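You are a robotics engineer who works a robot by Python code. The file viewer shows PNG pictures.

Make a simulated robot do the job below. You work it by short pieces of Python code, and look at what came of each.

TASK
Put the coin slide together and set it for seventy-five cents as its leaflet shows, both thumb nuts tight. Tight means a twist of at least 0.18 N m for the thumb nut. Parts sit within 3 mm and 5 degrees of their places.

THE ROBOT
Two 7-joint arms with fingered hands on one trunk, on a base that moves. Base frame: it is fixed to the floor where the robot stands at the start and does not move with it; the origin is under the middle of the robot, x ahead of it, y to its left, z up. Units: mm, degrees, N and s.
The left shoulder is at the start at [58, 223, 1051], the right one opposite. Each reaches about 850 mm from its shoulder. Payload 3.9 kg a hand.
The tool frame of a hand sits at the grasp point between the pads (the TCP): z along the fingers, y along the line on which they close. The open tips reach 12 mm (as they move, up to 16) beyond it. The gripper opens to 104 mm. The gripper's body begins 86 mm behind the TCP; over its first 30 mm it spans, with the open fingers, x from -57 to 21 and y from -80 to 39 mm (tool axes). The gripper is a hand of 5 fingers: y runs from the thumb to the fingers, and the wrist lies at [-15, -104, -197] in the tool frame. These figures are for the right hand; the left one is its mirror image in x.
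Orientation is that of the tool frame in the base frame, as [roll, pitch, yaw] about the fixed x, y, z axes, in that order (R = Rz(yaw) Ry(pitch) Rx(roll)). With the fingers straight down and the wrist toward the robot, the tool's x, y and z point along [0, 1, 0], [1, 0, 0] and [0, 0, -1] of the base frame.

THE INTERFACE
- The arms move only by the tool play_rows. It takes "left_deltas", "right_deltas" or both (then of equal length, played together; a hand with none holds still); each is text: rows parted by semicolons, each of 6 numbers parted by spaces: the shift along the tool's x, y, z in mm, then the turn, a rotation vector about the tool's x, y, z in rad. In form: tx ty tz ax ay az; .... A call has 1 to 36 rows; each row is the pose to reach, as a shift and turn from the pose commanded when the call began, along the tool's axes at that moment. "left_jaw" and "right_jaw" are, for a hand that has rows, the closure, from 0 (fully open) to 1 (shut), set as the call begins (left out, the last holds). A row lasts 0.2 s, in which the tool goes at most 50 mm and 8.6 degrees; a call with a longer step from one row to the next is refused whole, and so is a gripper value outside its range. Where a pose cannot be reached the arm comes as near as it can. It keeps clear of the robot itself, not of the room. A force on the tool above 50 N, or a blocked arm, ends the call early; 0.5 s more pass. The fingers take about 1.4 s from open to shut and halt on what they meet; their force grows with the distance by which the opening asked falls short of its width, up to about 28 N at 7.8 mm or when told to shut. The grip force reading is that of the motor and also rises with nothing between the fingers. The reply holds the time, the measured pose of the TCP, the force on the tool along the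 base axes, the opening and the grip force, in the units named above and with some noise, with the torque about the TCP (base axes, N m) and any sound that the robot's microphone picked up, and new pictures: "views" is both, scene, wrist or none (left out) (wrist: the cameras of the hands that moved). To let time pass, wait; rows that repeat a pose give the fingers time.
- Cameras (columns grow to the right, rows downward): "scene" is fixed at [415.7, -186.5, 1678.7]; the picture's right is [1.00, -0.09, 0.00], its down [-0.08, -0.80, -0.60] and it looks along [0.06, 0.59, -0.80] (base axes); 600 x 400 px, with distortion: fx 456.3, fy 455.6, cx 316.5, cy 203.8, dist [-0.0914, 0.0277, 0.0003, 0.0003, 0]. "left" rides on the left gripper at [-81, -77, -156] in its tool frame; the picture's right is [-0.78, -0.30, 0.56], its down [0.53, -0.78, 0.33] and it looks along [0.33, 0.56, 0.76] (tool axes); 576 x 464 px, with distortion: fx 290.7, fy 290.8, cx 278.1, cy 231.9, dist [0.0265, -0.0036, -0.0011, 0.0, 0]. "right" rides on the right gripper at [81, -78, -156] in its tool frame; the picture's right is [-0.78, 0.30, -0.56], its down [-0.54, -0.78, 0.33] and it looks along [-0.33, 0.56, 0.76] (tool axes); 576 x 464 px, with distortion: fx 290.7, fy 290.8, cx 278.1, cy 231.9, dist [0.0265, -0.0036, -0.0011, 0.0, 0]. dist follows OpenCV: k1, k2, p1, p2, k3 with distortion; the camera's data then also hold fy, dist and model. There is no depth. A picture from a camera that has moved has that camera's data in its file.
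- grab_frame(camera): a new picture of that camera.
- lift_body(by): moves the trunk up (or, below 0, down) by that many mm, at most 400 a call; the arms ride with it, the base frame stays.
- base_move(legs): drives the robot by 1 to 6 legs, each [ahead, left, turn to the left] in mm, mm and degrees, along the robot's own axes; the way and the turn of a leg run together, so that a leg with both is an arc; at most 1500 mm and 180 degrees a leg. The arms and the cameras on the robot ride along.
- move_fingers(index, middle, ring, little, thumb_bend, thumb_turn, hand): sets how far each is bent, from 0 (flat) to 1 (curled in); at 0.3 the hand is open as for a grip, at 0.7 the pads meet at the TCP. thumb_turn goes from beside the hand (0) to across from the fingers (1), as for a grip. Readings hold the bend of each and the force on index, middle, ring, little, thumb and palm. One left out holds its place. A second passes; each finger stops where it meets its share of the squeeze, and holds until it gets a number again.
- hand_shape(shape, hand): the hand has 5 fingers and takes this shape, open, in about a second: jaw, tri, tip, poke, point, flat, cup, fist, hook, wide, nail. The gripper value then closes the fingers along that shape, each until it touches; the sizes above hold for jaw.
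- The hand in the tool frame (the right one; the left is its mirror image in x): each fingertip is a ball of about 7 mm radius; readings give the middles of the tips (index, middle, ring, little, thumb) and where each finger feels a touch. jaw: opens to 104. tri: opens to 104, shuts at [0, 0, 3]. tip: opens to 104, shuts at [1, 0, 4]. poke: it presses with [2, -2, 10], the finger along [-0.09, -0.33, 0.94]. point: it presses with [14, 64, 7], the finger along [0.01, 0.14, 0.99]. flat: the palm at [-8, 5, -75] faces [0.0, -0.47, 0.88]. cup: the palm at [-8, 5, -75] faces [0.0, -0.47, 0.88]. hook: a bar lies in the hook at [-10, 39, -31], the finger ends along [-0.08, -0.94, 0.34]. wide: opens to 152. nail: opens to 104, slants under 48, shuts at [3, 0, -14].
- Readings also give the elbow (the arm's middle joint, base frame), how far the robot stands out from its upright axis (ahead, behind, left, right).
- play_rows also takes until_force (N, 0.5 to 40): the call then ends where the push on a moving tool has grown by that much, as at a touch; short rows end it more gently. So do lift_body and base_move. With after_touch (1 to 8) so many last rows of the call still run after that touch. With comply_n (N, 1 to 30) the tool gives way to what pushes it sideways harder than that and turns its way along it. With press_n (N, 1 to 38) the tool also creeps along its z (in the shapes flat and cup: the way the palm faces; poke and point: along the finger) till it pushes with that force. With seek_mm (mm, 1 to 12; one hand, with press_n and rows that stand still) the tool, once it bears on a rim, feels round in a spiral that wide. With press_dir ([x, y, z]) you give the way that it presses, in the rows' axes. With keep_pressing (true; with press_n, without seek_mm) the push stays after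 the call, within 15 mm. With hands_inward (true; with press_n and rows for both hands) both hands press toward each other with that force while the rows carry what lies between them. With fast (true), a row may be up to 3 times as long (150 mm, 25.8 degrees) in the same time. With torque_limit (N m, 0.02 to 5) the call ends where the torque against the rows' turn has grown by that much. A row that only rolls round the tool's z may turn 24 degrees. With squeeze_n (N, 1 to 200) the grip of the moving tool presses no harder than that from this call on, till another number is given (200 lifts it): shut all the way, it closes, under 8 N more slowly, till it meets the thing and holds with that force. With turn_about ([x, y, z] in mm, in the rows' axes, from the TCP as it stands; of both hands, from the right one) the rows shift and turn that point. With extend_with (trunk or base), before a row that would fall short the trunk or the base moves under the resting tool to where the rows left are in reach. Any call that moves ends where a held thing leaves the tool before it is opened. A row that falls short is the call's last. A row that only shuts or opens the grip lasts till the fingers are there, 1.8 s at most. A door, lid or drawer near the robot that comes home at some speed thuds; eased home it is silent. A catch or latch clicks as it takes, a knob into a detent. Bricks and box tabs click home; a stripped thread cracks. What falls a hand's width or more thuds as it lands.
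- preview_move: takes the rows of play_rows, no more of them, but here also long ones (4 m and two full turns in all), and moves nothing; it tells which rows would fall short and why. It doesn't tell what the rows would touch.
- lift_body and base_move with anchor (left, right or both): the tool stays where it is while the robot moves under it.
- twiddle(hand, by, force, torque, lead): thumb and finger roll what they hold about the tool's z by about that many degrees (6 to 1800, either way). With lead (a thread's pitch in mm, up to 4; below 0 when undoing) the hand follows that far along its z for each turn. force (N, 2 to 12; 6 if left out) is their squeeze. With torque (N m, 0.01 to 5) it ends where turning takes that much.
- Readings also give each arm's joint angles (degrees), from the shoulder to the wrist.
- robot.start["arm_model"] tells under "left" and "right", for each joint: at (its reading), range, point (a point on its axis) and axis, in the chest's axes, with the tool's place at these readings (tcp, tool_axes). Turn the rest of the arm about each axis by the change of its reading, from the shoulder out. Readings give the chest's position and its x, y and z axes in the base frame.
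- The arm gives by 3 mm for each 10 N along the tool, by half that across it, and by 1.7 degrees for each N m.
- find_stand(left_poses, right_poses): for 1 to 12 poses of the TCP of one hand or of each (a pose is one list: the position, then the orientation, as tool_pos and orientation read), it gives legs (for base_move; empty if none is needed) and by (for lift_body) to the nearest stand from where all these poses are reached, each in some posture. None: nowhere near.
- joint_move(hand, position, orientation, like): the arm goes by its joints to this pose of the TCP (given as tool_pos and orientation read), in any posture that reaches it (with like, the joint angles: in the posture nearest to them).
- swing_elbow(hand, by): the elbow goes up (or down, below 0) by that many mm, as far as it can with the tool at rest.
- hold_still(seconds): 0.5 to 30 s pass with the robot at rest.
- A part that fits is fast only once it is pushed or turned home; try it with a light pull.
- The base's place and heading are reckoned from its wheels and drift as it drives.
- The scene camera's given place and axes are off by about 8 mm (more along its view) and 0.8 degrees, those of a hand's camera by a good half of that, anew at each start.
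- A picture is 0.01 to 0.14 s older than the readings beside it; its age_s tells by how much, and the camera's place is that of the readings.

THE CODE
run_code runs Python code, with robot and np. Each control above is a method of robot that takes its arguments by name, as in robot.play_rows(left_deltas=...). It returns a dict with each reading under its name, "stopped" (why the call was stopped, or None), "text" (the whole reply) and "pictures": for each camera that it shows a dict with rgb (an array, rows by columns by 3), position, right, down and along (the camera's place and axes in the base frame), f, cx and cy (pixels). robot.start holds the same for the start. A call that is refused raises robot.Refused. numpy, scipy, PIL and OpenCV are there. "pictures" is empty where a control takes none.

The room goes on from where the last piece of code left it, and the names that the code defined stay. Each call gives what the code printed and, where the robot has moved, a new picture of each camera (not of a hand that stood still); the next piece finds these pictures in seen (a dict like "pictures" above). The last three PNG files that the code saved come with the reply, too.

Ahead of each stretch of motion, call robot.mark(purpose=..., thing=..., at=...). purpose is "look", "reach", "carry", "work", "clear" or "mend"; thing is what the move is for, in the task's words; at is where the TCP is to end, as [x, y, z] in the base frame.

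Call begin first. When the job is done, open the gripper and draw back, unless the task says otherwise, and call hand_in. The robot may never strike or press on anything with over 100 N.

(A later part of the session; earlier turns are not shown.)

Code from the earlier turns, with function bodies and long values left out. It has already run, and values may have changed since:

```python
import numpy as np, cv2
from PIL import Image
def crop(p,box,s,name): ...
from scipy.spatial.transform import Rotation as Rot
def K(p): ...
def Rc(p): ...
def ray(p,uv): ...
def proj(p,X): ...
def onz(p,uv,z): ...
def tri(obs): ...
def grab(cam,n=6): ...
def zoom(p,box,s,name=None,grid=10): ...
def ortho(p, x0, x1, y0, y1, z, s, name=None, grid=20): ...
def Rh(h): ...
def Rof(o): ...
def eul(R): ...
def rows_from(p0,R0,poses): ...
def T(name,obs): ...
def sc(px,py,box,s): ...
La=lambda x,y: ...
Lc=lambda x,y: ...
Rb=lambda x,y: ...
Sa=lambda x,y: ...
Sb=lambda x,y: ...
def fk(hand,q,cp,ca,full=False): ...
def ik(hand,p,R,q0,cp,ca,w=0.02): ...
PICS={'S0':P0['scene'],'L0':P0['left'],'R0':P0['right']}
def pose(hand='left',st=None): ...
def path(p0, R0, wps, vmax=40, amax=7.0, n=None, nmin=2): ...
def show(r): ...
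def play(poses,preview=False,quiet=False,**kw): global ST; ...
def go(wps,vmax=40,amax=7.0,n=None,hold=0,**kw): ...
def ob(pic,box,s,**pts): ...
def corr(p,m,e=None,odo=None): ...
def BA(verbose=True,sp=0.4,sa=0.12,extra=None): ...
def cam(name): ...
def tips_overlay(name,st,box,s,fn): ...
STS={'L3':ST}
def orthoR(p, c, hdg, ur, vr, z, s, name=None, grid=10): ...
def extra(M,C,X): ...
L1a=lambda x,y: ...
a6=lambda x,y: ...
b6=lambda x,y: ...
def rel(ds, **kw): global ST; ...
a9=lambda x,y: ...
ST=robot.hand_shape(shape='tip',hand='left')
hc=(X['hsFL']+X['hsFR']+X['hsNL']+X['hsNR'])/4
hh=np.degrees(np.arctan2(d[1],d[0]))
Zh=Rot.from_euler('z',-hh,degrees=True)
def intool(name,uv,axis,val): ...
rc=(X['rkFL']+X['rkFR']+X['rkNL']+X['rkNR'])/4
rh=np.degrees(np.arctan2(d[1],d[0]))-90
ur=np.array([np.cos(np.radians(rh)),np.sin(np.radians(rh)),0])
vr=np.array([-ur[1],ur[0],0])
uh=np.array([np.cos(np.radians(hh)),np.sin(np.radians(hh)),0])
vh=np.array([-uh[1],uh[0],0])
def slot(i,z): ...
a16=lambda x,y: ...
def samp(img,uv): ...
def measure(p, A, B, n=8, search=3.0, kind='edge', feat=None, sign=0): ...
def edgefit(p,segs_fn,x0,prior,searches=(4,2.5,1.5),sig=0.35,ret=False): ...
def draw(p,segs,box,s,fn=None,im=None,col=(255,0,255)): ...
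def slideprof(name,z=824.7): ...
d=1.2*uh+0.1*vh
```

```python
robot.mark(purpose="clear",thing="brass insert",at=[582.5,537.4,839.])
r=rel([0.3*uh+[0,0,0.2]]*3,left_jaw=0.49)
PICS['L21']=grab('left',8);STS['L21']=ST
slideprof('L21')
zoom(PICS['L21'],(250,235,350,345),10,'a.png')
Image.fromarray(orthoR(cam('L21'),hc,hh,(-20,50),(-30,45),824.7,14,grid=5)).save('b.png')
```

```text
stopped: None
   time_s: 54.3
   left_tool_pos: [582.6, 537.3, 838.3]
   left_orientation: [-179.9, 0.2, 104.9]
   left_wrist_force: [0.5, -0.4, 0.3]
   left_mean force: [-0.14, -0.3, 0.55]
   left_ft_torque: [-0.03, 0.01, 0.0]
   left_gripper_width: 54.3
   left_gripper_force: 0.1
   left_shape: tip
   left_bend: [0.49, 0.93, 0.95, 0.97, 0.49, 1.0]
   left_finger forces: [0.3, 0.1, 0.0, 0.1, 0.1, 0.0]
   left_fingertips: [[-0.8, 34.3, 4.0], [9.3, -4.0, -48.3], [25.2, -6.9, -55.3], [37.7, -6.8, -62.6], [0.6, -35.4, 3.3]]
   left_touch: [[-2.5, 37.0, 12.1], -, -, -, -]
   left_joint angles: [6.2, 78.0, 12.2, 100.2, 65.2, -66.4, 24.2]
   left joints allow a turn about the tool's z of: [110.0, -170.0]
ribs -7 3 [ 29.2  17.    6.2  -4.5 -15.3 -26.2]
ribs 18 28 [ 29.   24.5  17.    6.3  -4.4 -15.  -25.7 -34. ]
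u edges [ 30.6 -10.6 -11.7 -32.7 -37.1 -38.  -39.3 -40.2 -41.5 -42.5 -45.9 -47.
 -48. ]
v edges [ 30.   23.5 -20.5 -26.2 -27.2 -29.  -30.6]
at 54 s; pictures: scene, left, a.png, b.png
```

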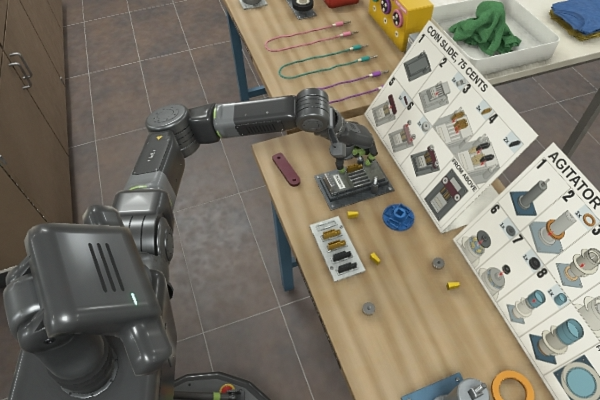

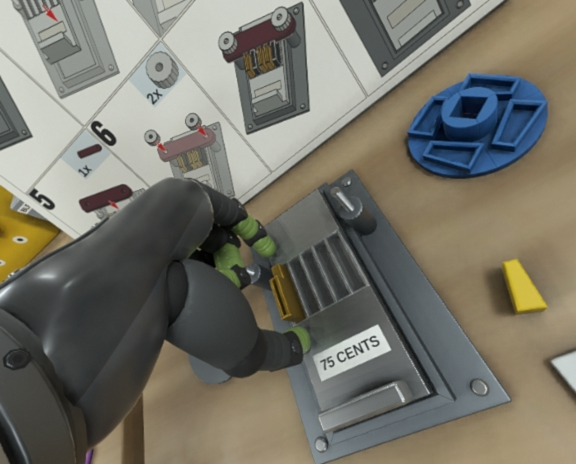

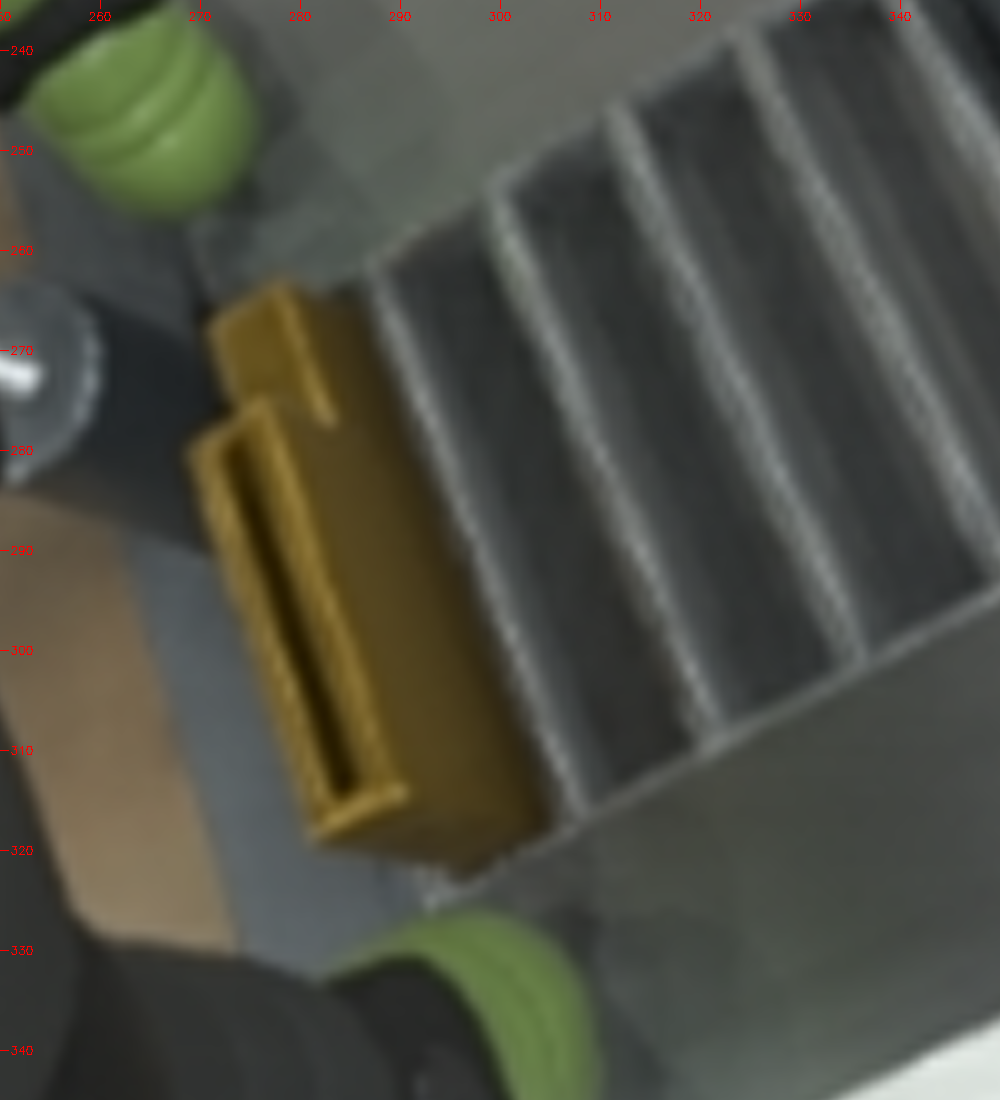

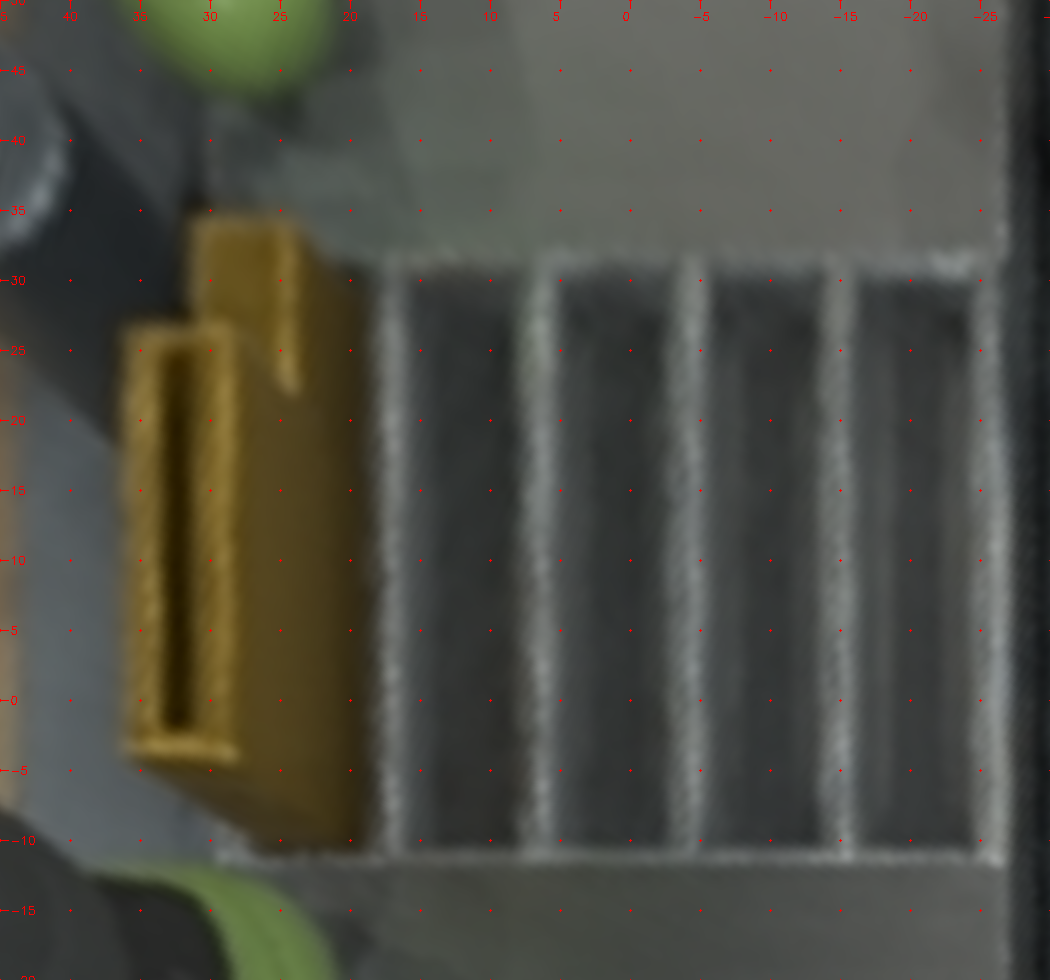

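```python
def rackpos(k,z):
    p=rc+(60.4-30*(k-1))*vr; p=p.copy();p[2]=z; return p
def to_rack(k,name,z=821.6):
    p0,R0=pose(); t=rackpos(k,z)
    robot.mark(purpose="reach",thing="brass insert" if k<4 else "black insert",at=[float(v) for v in t])
    ps=[(p0+[0,0,3],R0)]+path(p0+[0,0,3],R0,[(p0+[0,-2,30],R0),((p0+t)/2*[1,1,0]+[0,0,876],Rh(rh)),(t+[2,3,32],Rh(rh)),(t+[0,0,12],Rh(rh))],vmax=26)+[(t+[0,0,7],Rh(rh)),(t+[0,0,3],Rh(rh)),(t,Rh(rh)),(t,Rh(rh)),(t,Rh(rh))]
    r=play(ps,quiet=True,left_jaw=0.47)
    print(r['stopped'],r['left_tool_pos'],r['left_orientation'],r['left_mean force'],r['left_gripper_width'],r.get('left_touch'))
    PICS[name]=grab('left',8);STS[name]=ST
    print('tcp in rack',np.round(Rot.from_euler('z',-rh,degrees=True).apply(pose()[0]-rc),2))
to_rack(2,'L22')
tips_overlay('L22',ST,(230,200,400,380),6,'a.png')
Image.fromarray(np.vstack([orthoR(cam('L22'),rc,rh,(-32,32),(-80,80),z,7) for z in (818.3,826.5)])).save('b.png')
```

```text
None [508.0, 363.7, 820.3] [-179.9, 0.0, 105.3] [0.5, -0.29, -0.13] 54.7 None
tcp in rack [ 2.55 30.62 14.81]
at 58 s; pictures: scene, left, a.png, b.png
```

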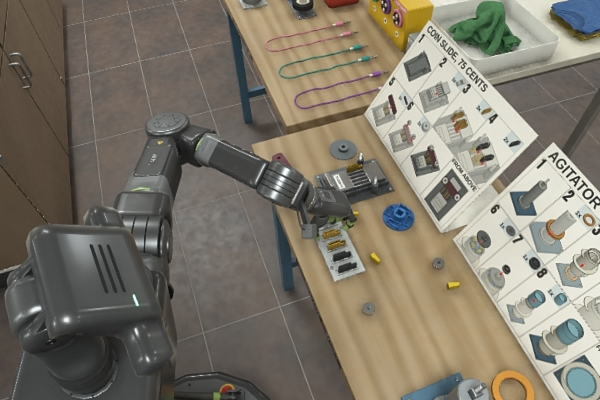

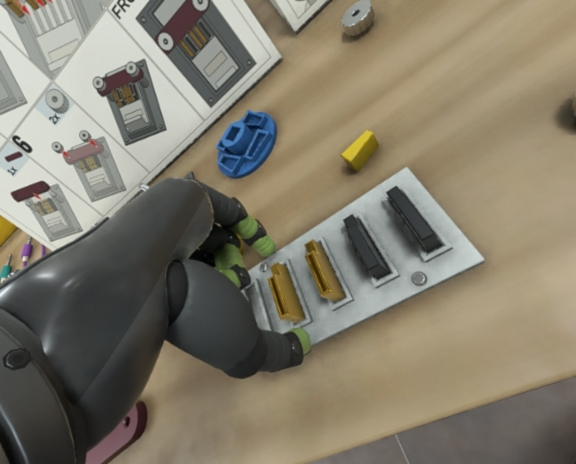

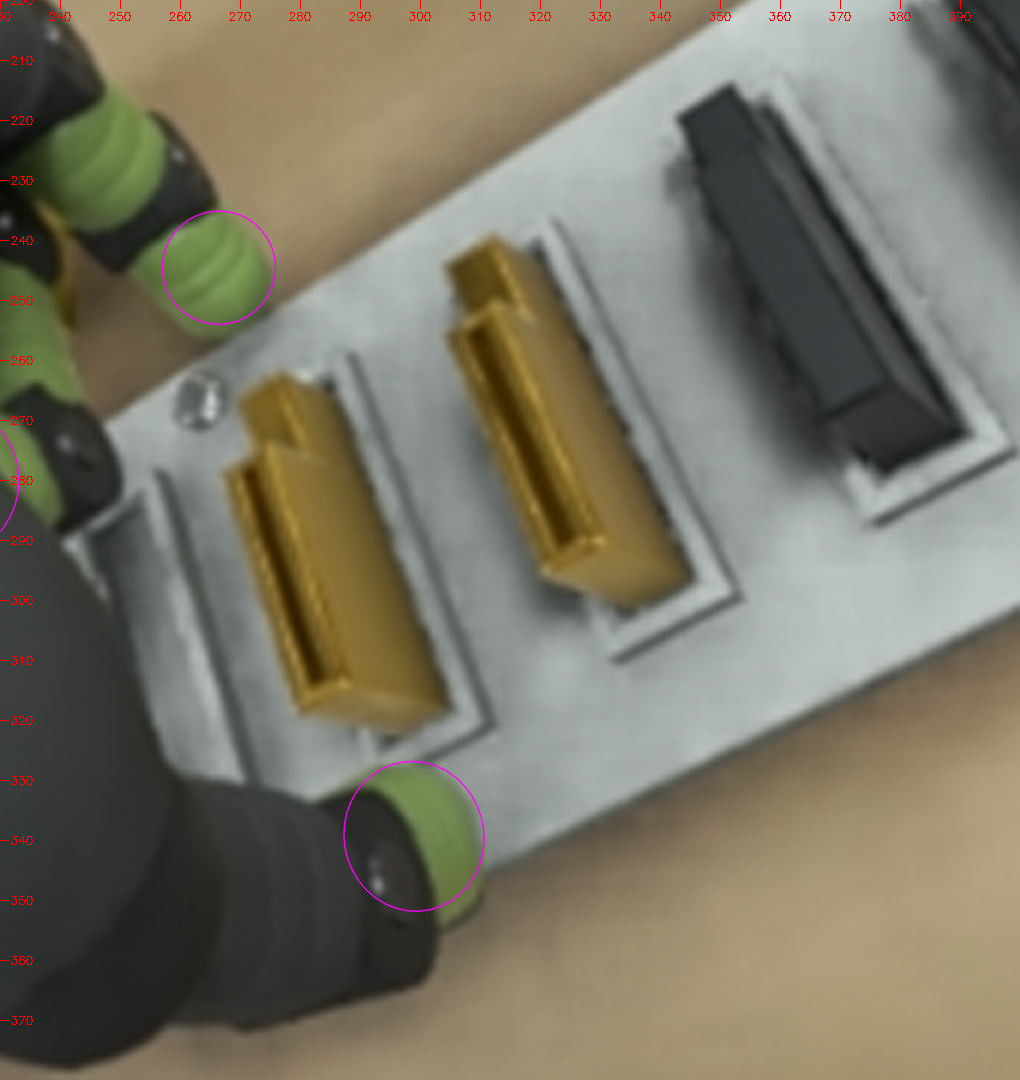

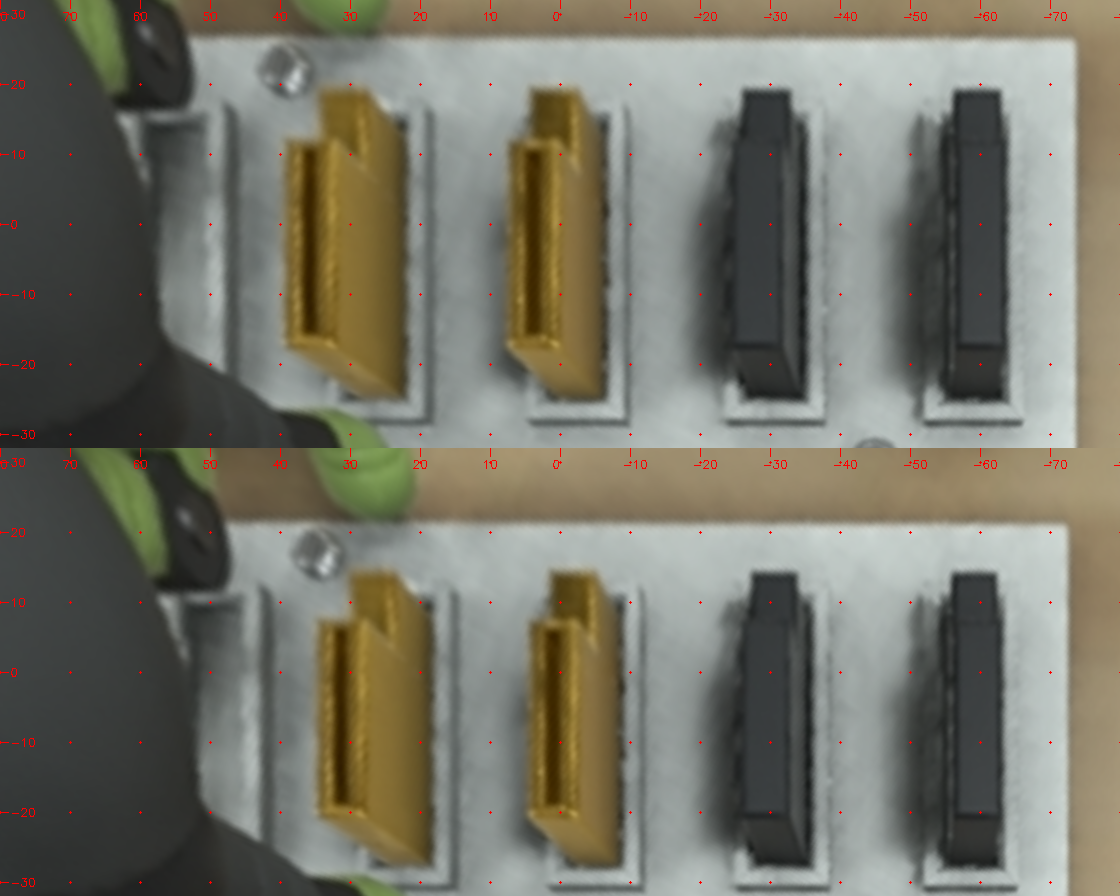

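```python
def grip(d,name):
    r=rel([d*0.6,d,d],quiet=True)
    print('before',r['left_tool_pos'],np.round(Rot.from_euler('z',-rh,degrees=True).apply(pose()[0]-rc),2))
    r=rel([[0,0,0]],left_jaw=1.0,squeeze_n=8,quiet=True)
    print('grip',r['left_tool_pos'],r['left_wrist_force'],r['left_gripper_width'],r['left_finger forces'],r.get('left_touch'))
    PICS[name]=grab('left',6);STS[name]=ST
    return r
r=grip(-2.3*ur+0.2*vr+[0,0,1.4],'L23')
zoom(PICS['L23'],(250,235,350,345),9,'a.png')
```

```text
before [505.2, 363.2, 823.3] [-0.28 30.87 17.81]
grip [505.3, 363.2, 823.2] [0.4, 0.6, 0.6] 36.4 [5.4, 0.0, 0.0, 0.1, 5.4, 0.0] [[-0.6, 19.4, 4.3], None, None, None, [-0.2, -20.7, 3.1]]
at 60 s; pictures: scene, left, a.png
```

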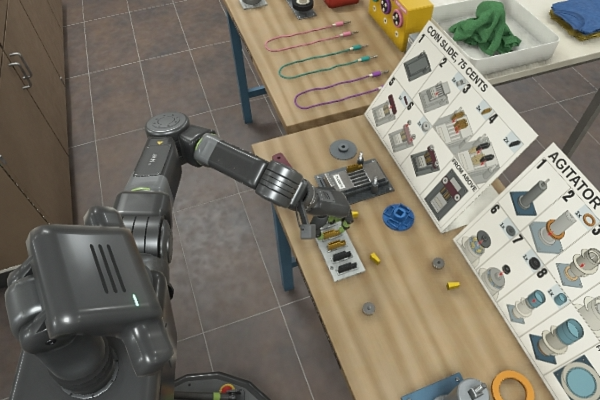

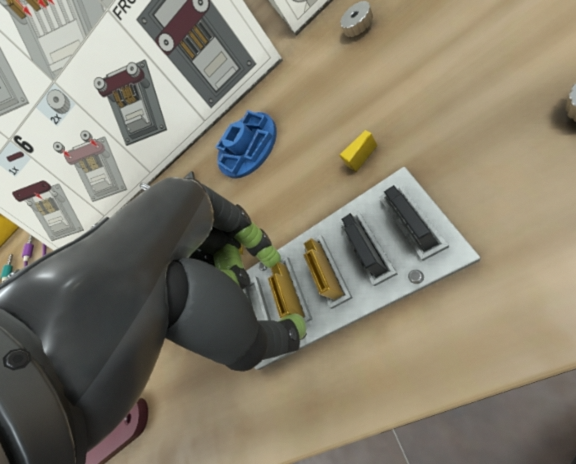

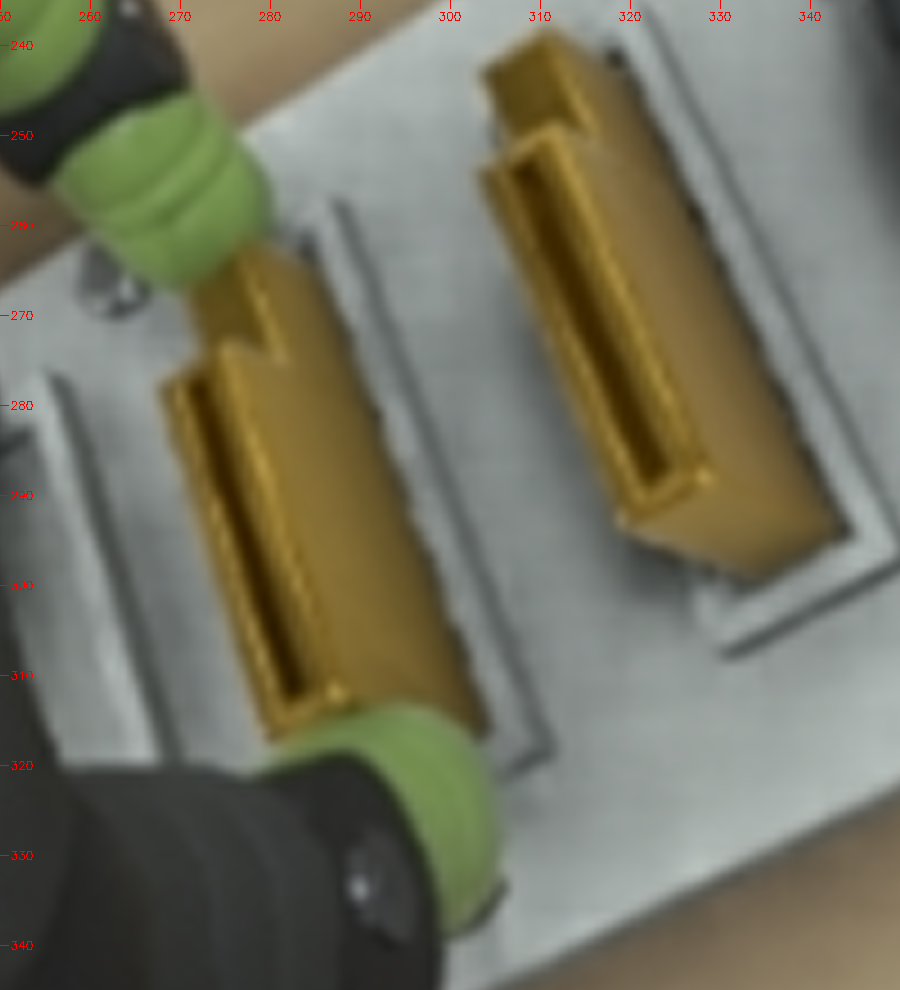

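```python
robot.mark(purpose="carry",thing="brass insert",at=[float(v) for v in slot(3,845)])
r=rel([[0,0,1.5],[0,0,4],[0,0,6]])
PICS['L24']=grab('left',6);STS['L24']=ST
Image.fromarray(np.hstack([zoom(PICS[n],(255,240,325,345),9) for n in ('L23','L24')])).save('a.png')
```

```text
stopped: None
   time_s: 61.1
   left_tool_pos: [504.4, 362.3, 827.9]
   left_orientation: [-179.9, 0.0, 105.3]
   left_wrist_force: [-1.1, -1.0, 0.8]
   left_ft_torque: [0.0, -0.03, 0.0]
   left_gripper_width: 33.8
   left_gripper_force: 8.1
   left_shape: tip
   left_bend: [0.57, 1.0, 1.0, 1.0, 0.56, 1.0]
   left_finger forces: [7.1, 0.1, 0.1, 0.0, 7.2, 0.0]
   left_fingertips: [[-0.5, 24.3, 4.6], [9.2, -3.5, -58.5], [24.9, -6.5, -63.7], [35.5, -6.7, -69.8], [-1.0, -26.0, 3.2]]
   left_touch: [[0.2, 18.7, 3.8], -, -, -, [-0.1, -20.8, 2.5]]
   left_joint angles: [1.3, 76.3, 10.2, 137.4, 50.2, -81.6, 58.9]
   left joints allow a turn about the tool's z of: [80.0, -40.0]
at 61 s; pictures: scene, left, a.png
```

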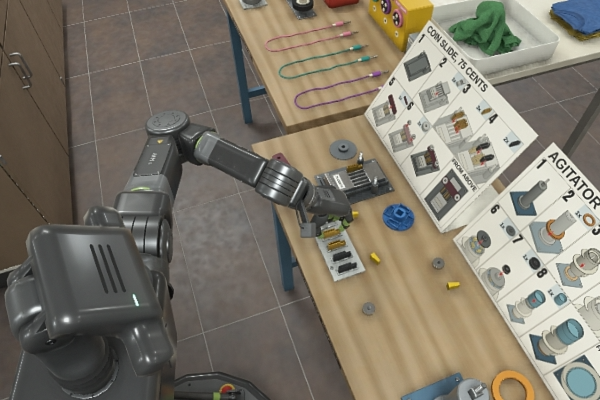

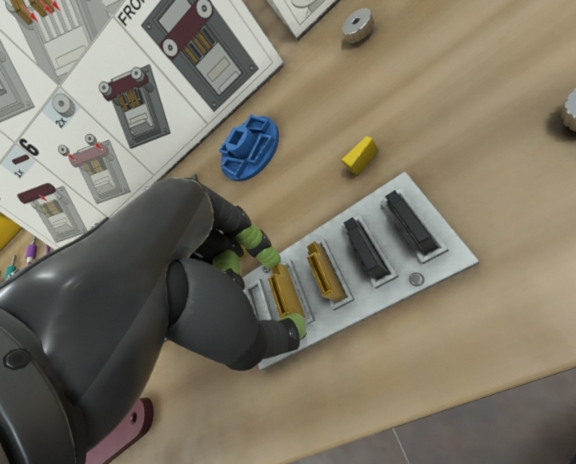

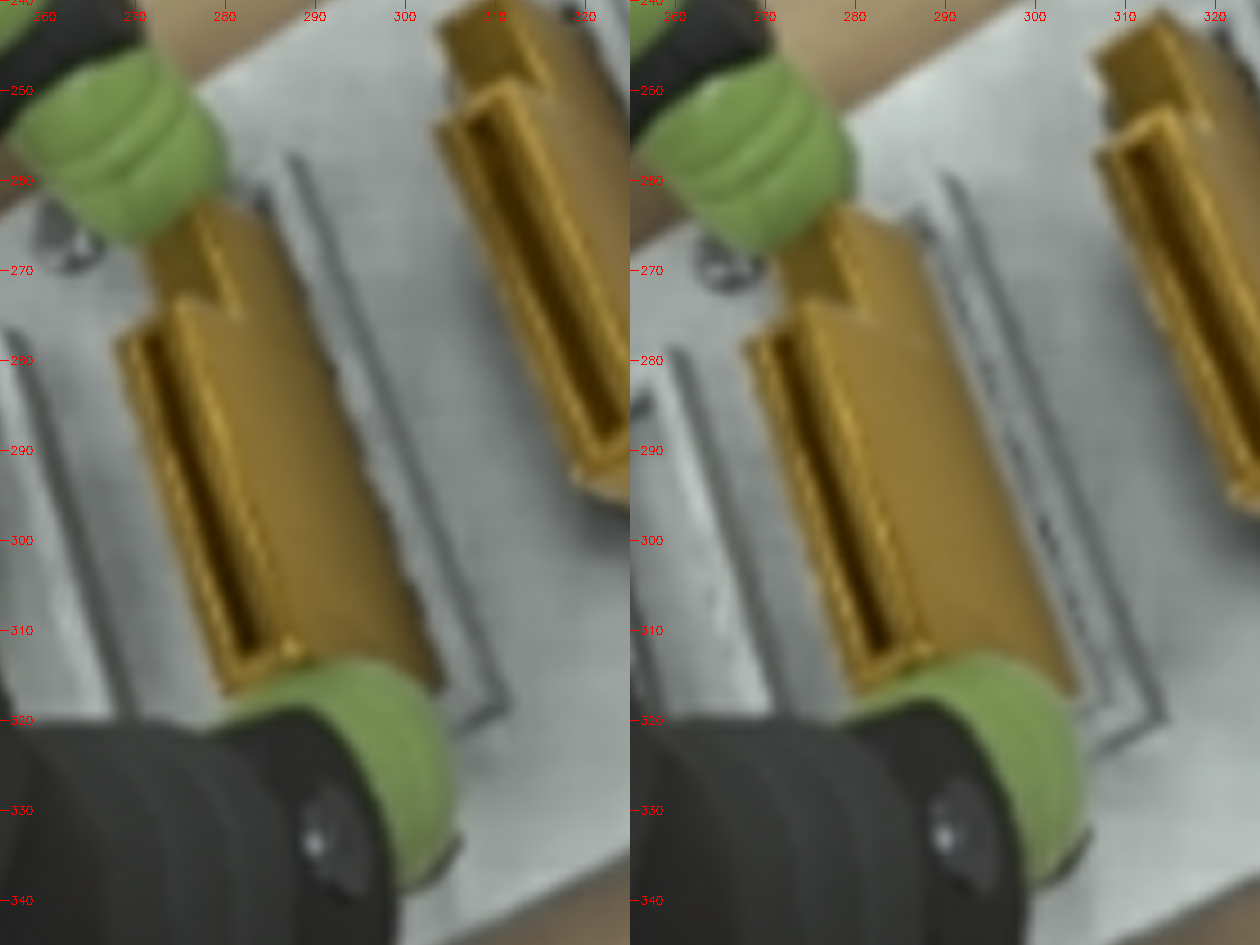

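```python
SU=-1.2;SV=0.5
def to_slot(i,name,z=846.5,du=1.0,dv=0.3,lift=True):
    p0,R0=pose(); t=slot(i,z)+du*uh+dv*vh
    robot.mark(purpose="carry",thing="brass insert" if i in (1,3,4) else "black insert",at=[float(v) for v in t])
    pre=[(p0+[0,0,2],R0),(p0+[0,0,6],R0)] if lift else []
    q=p0+[0,0,6] if lift else p0
    ps=pre+path(q,R0,[(q+[2,3,26],R0),((p0+t)/2*[1,1,0]+[0,0,874],Rh(hh)),(t+[-2,-3,22],Rh(hh)),(t+[0,0,9],Rh(hh))],vmax=24)+[(t+[0,0,4.5],Rh(hh)),(t+[0,0,1.5],Rh(hh))]+[(t,Rh(hh))]*3
    r=play(ps,quiet=True)
    look(name,r)
def look(name,r,vr_=(-35,40)):
    print(r['stopped'],r['left_tool_pos'],r['left_orientation'],r['left_wrist_force'],r.get('left_mean force'),r['left_gripper_width'],r['left_finger forces'],r.get('left_touch'))
    print('tcp in housing',np.round(Zh.apply(pose()[0]-hc),2))
    PICS[name]=grab('left',8);STS[name]=ST
    slideprof(name,826)
    zoom(PICS[name],(245,235,345,345),9,'a.png')
    Image.fromarray(orthoR(cam(name),hc,hh,(-20,50),vr_,826,14,grid=5)).save('b.png')
to_slot(3,'L25',lift=False)
```

```text
None [590.3, 516.7, 848.0] [-179.9, -0.2, 105.2] [0.9, -0.2, -0.8] [0.32, 0.3, -0.33] 33.7 [7.0, 0.0, 0.0, 0.1, 7.1, 0.1] [[-0.4, 19.0, 4.2], None, None, None, [-0.3, -21.0, 3.3]]
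tcp in housing [12.25  1.9  43.1 ]
ribs -7 3 [  9.7  -4.4 -15.1 -25.8]
ribs 18 28 [ 31.5  25.7  18.7  12.3  -4.4 -14.9 -25.5]
u edges [ 29.7 -11.8 -12.8 -33.7 -37.9 -38.9 -40.2 -41.  -42.2 -43.3 -47.8 -48.9]
v edges [ 30.   24.  -20.1 -25.8 -26.8 -31. ]
at 65 s; pictures: scene, left, a.png, b.png
```

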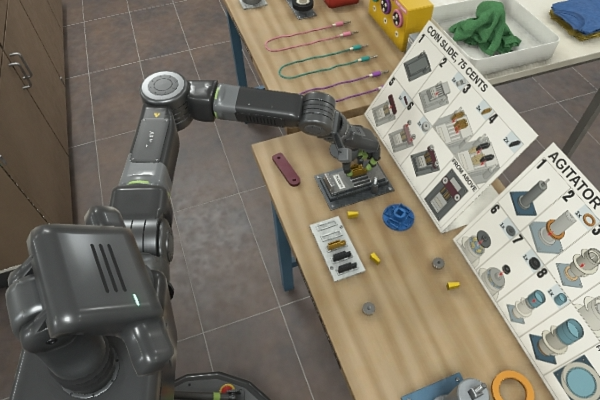

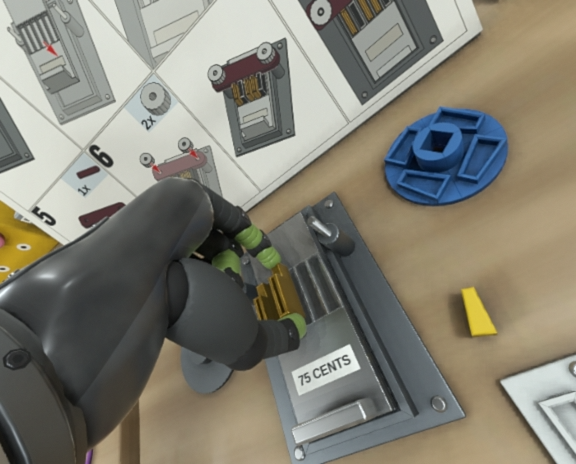

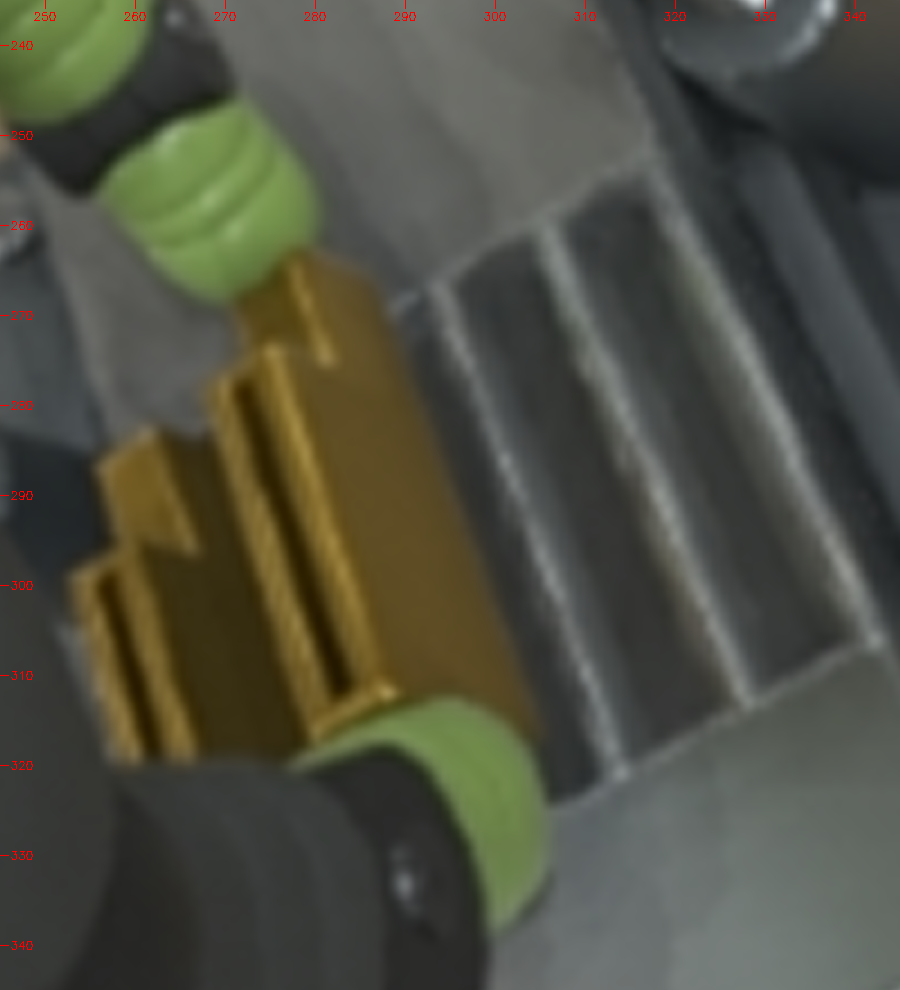

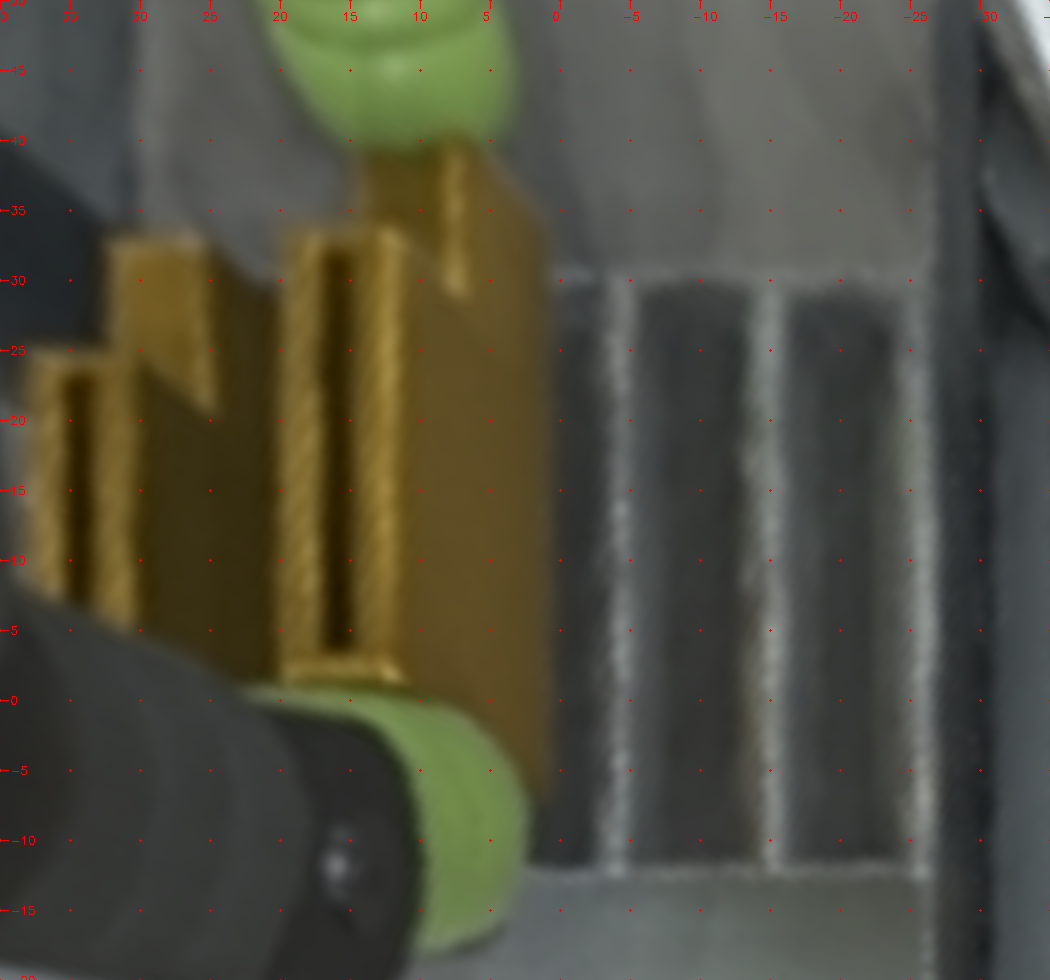

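```python
d=-2.0*uh-0.9*vh
r=rel([d*0.5+[0,0,-1],d+[0,0,-2.8],d+[0,0,-4],d+[0,0,-4],d+[0,0,-4]],quiet=True)
look('L26',r)
```

```text
None [588.3, 513.5, 844.2] [-179.9, -0.3, 105.2] [-0.1, 0.2, -0.5] [-0.28, 0.17, -0.13] 35.0 [7.9, 0.0, 0.1, 0.0, 8.0, 0.1] [[-1.7, 19.1, 4.0], None, None, None, [0.1, -21.0, 2.6]]
tcp in housing [ 9.49 -0.68 39.3 ]
ribs -7 3 [ 15.4   9.9  -4.4 -15.2 -26. ]
ribs 18 28 [ 31.8  25.9  15.6   9.5  -4.4 -14.9 -25.5]
u edges [ 32.   -9.6 -10.8 -31.7 -36.  -37.  -38.2 -39.1 -40.3 -41.3 -45.8 -46.9]
v edges [ 31.4  29.9  24.  -20.3 -25.9 -27.  -30.1 -31.4]
at 66 s; pictures: scene, left, a.png, b.png
```

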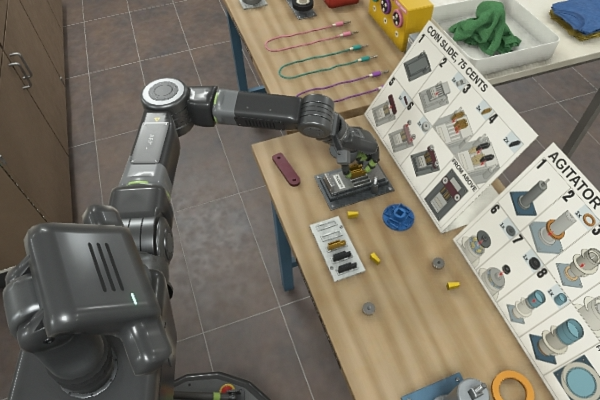

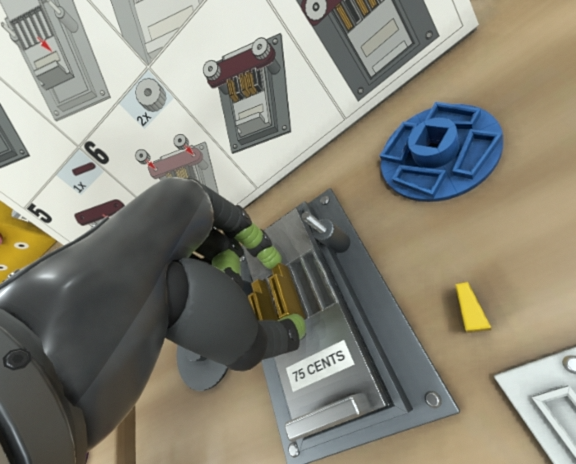

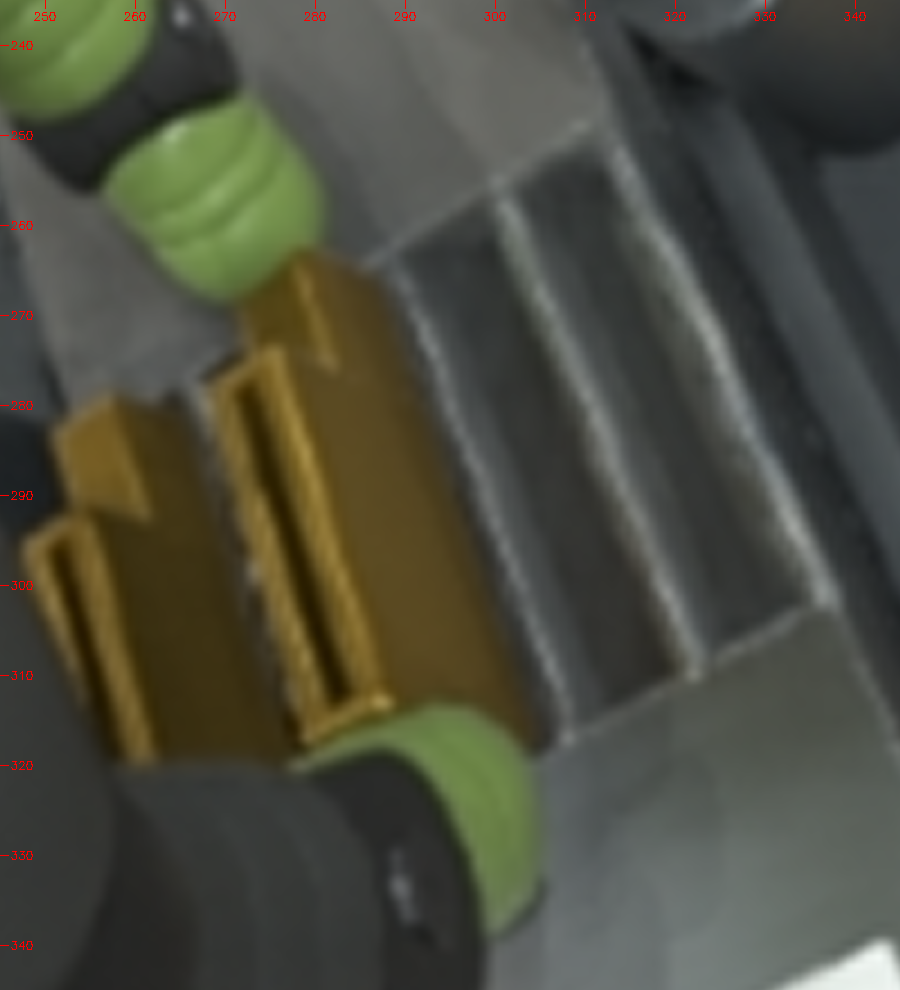

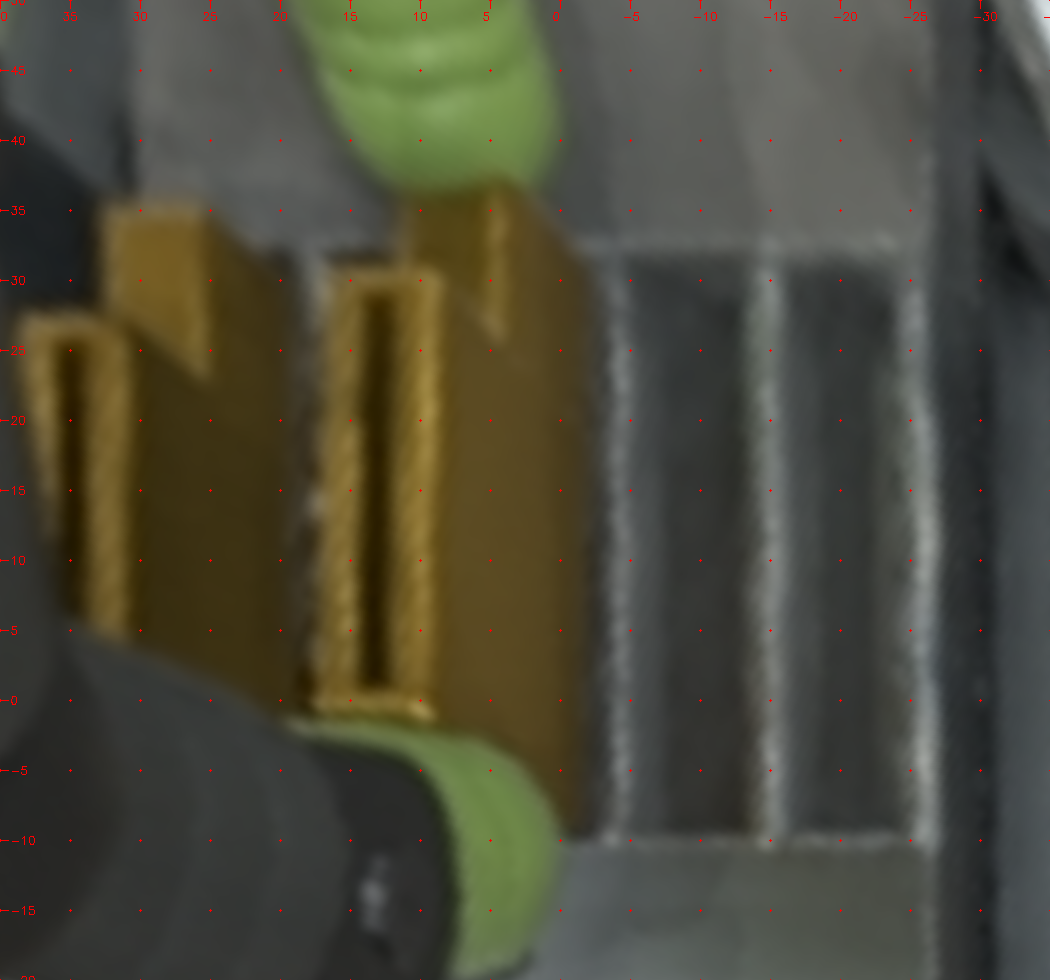

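```python
d=1.2*uh
r=rel([d]*5,quiet=True)
look('L27',r)
print(r['chest position'],r['robot x, y, heading'],r['left_joint angles'],STS['L26']['chest position'],STS['L26']['left_joint angles'],STS['L25']['chest position'],STS['L25']['left_joint angles'])
```

```text
None [588.3, 513.6, 843.9] [-179.9, -0.3, 105.2] [-0.1, 0.8, 1.2] [0.11, 0.22, -0.47] 35.1 [7.9, 0.0, 0.1, 0.0, 7.9, 0.0] [[-1.5, 20.0, 4.7], None, None, None, [-0.7, -21.2, 2.7]]
tcp in housing [ 9.52 -0.58 39.  ]
ribs -7 3 [ 15.2   6.5  -4.5 -15.3 -26.1]
ribs 18 28 [ 32.1  26.1  15.9   9.4  -4.4 -15.1 -25.6]
u edges [ 32.   -9.6 -10.7 -31.7 -36.  -37.  -38.2 -39.1 -40.4 -41.4 -45.9]
v edges [ 31.4  29.9  23.9 -20.4 -26.  -27.  -30.2 -31.4]
[126.8, 1.7, 1054.9] [109.2, 1.2, 0.2] [7.1, 87.3, 4.1, 103.7, 68.0, -60.1, 33.6] [126.3, 0.9, 1055.5] [7.3, 89.6, 1.4, 103.6, 69.1, -57.6, 34.7] [127.5, 0.8, 1055.0] [4.0, 93.0, 2.9, 103.0, 71.6, -54.9, 35.4]
at 67 s; pictures: scene, a.png, b.png
```

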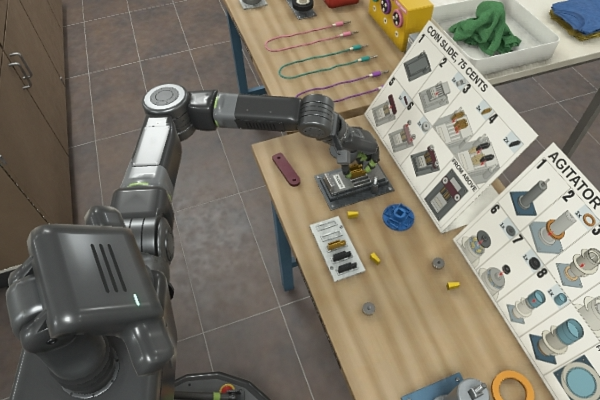

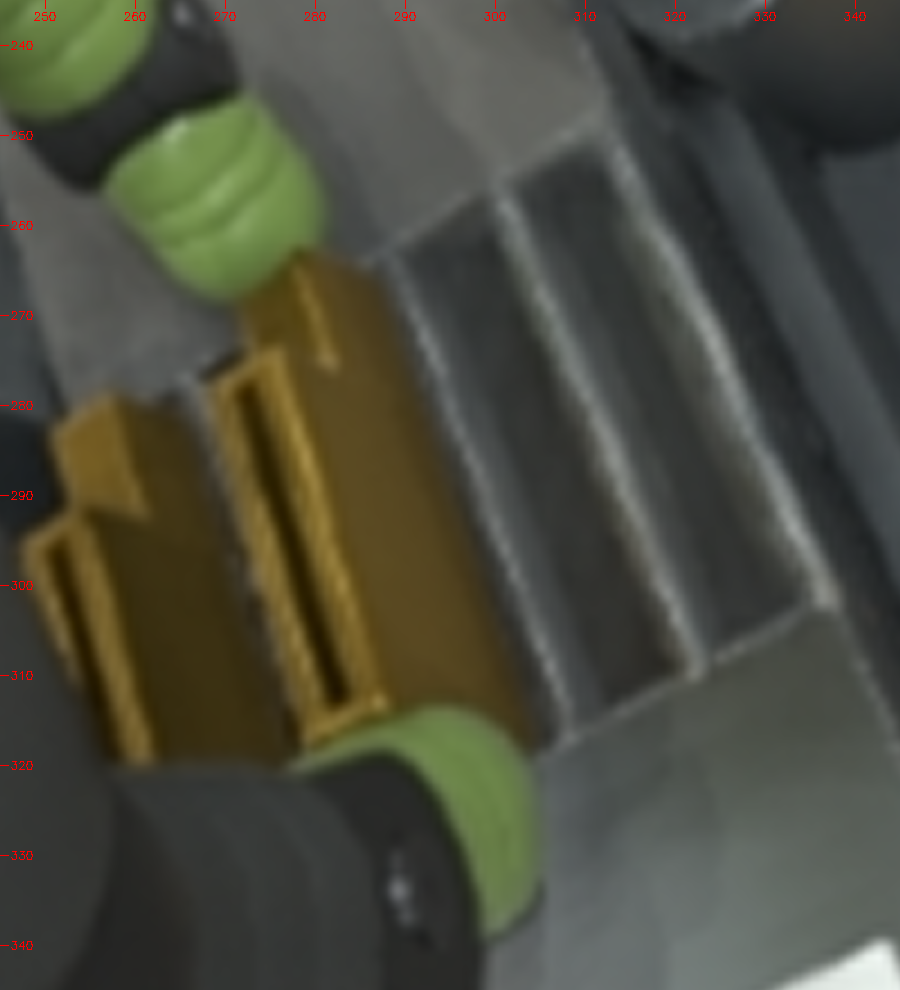

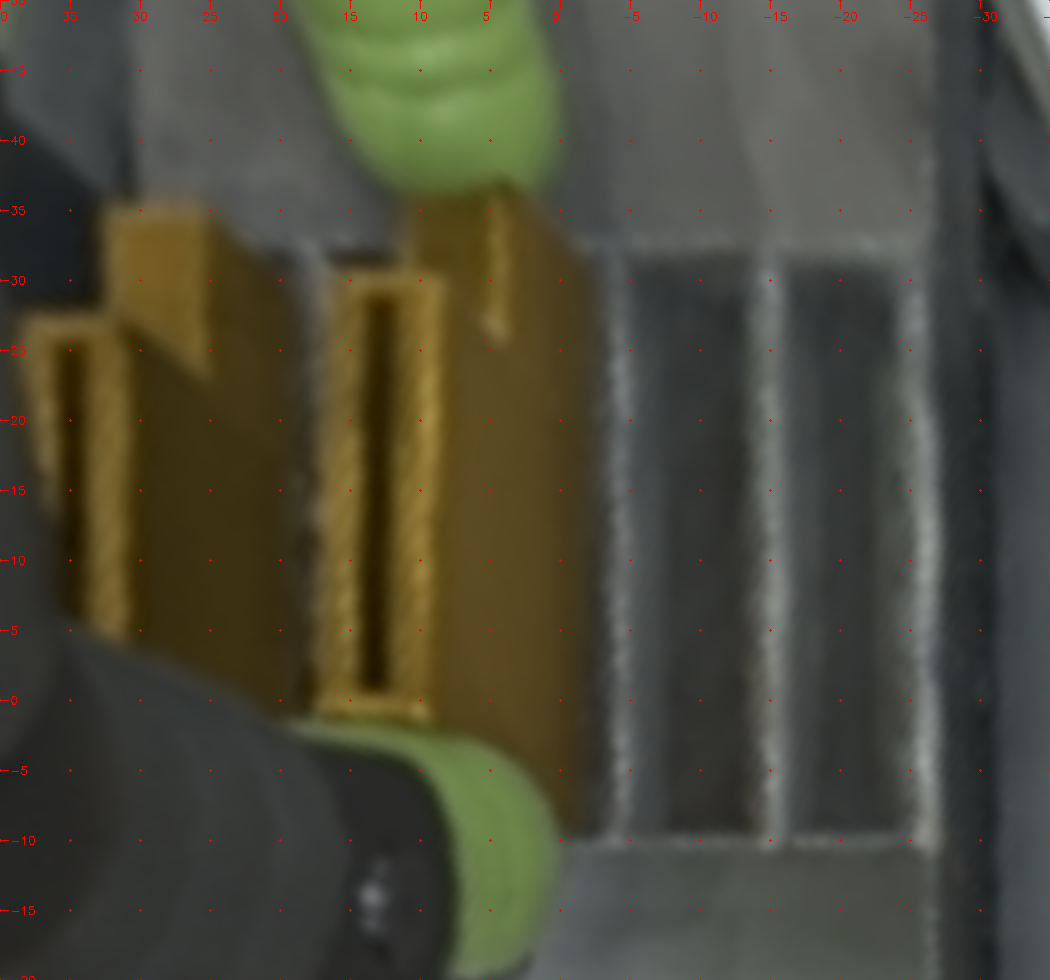

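```python
d=0.9*uh
r=rel([d+[0,0,-z] for z in np.arange(0.3,9,0.7)],until_force=3.5,quiet=True)
look('L28',r)
```

```text
stopped in row 12 (left hand): the force on the tool changed by as much as was asked; the commanded pose now lies on the row's line, as far along as the tool got [589.3, 515.1, 838.3] [-179.9, -0.2, 105.2] [-0.5, -1.1, 0.8] None 35.1 [8.8, 0.0, 0.0, 0.0, 8.2, 0.1] [[-0.5, 18.9, 5.2], None, None, None, [-1.1, -22.3, 3.1]]
tcp in housing [10.87  0.61 33.4 ]
ribs -7 3 [ 16.   10.5   5.2  -5.4 -16.1 -26.9]
ribs 18 28 [ 30.6  25.   16.   11.5   5.1   1.1  -5.4 -15.9 -26.5]
u edges [ 29.6  26.9 -11.5 -12.6 -22.5 -26.1 -33.6 -37.8 -38.8 -40.  -40.9 -42.2
 -43.2 -47.6 -48.7]
v edges [ 28.8  22.8 -21.1 -26.9 -27.8 -32.1]
at 70 s; pictures: scene, left, a.png, b.png
```

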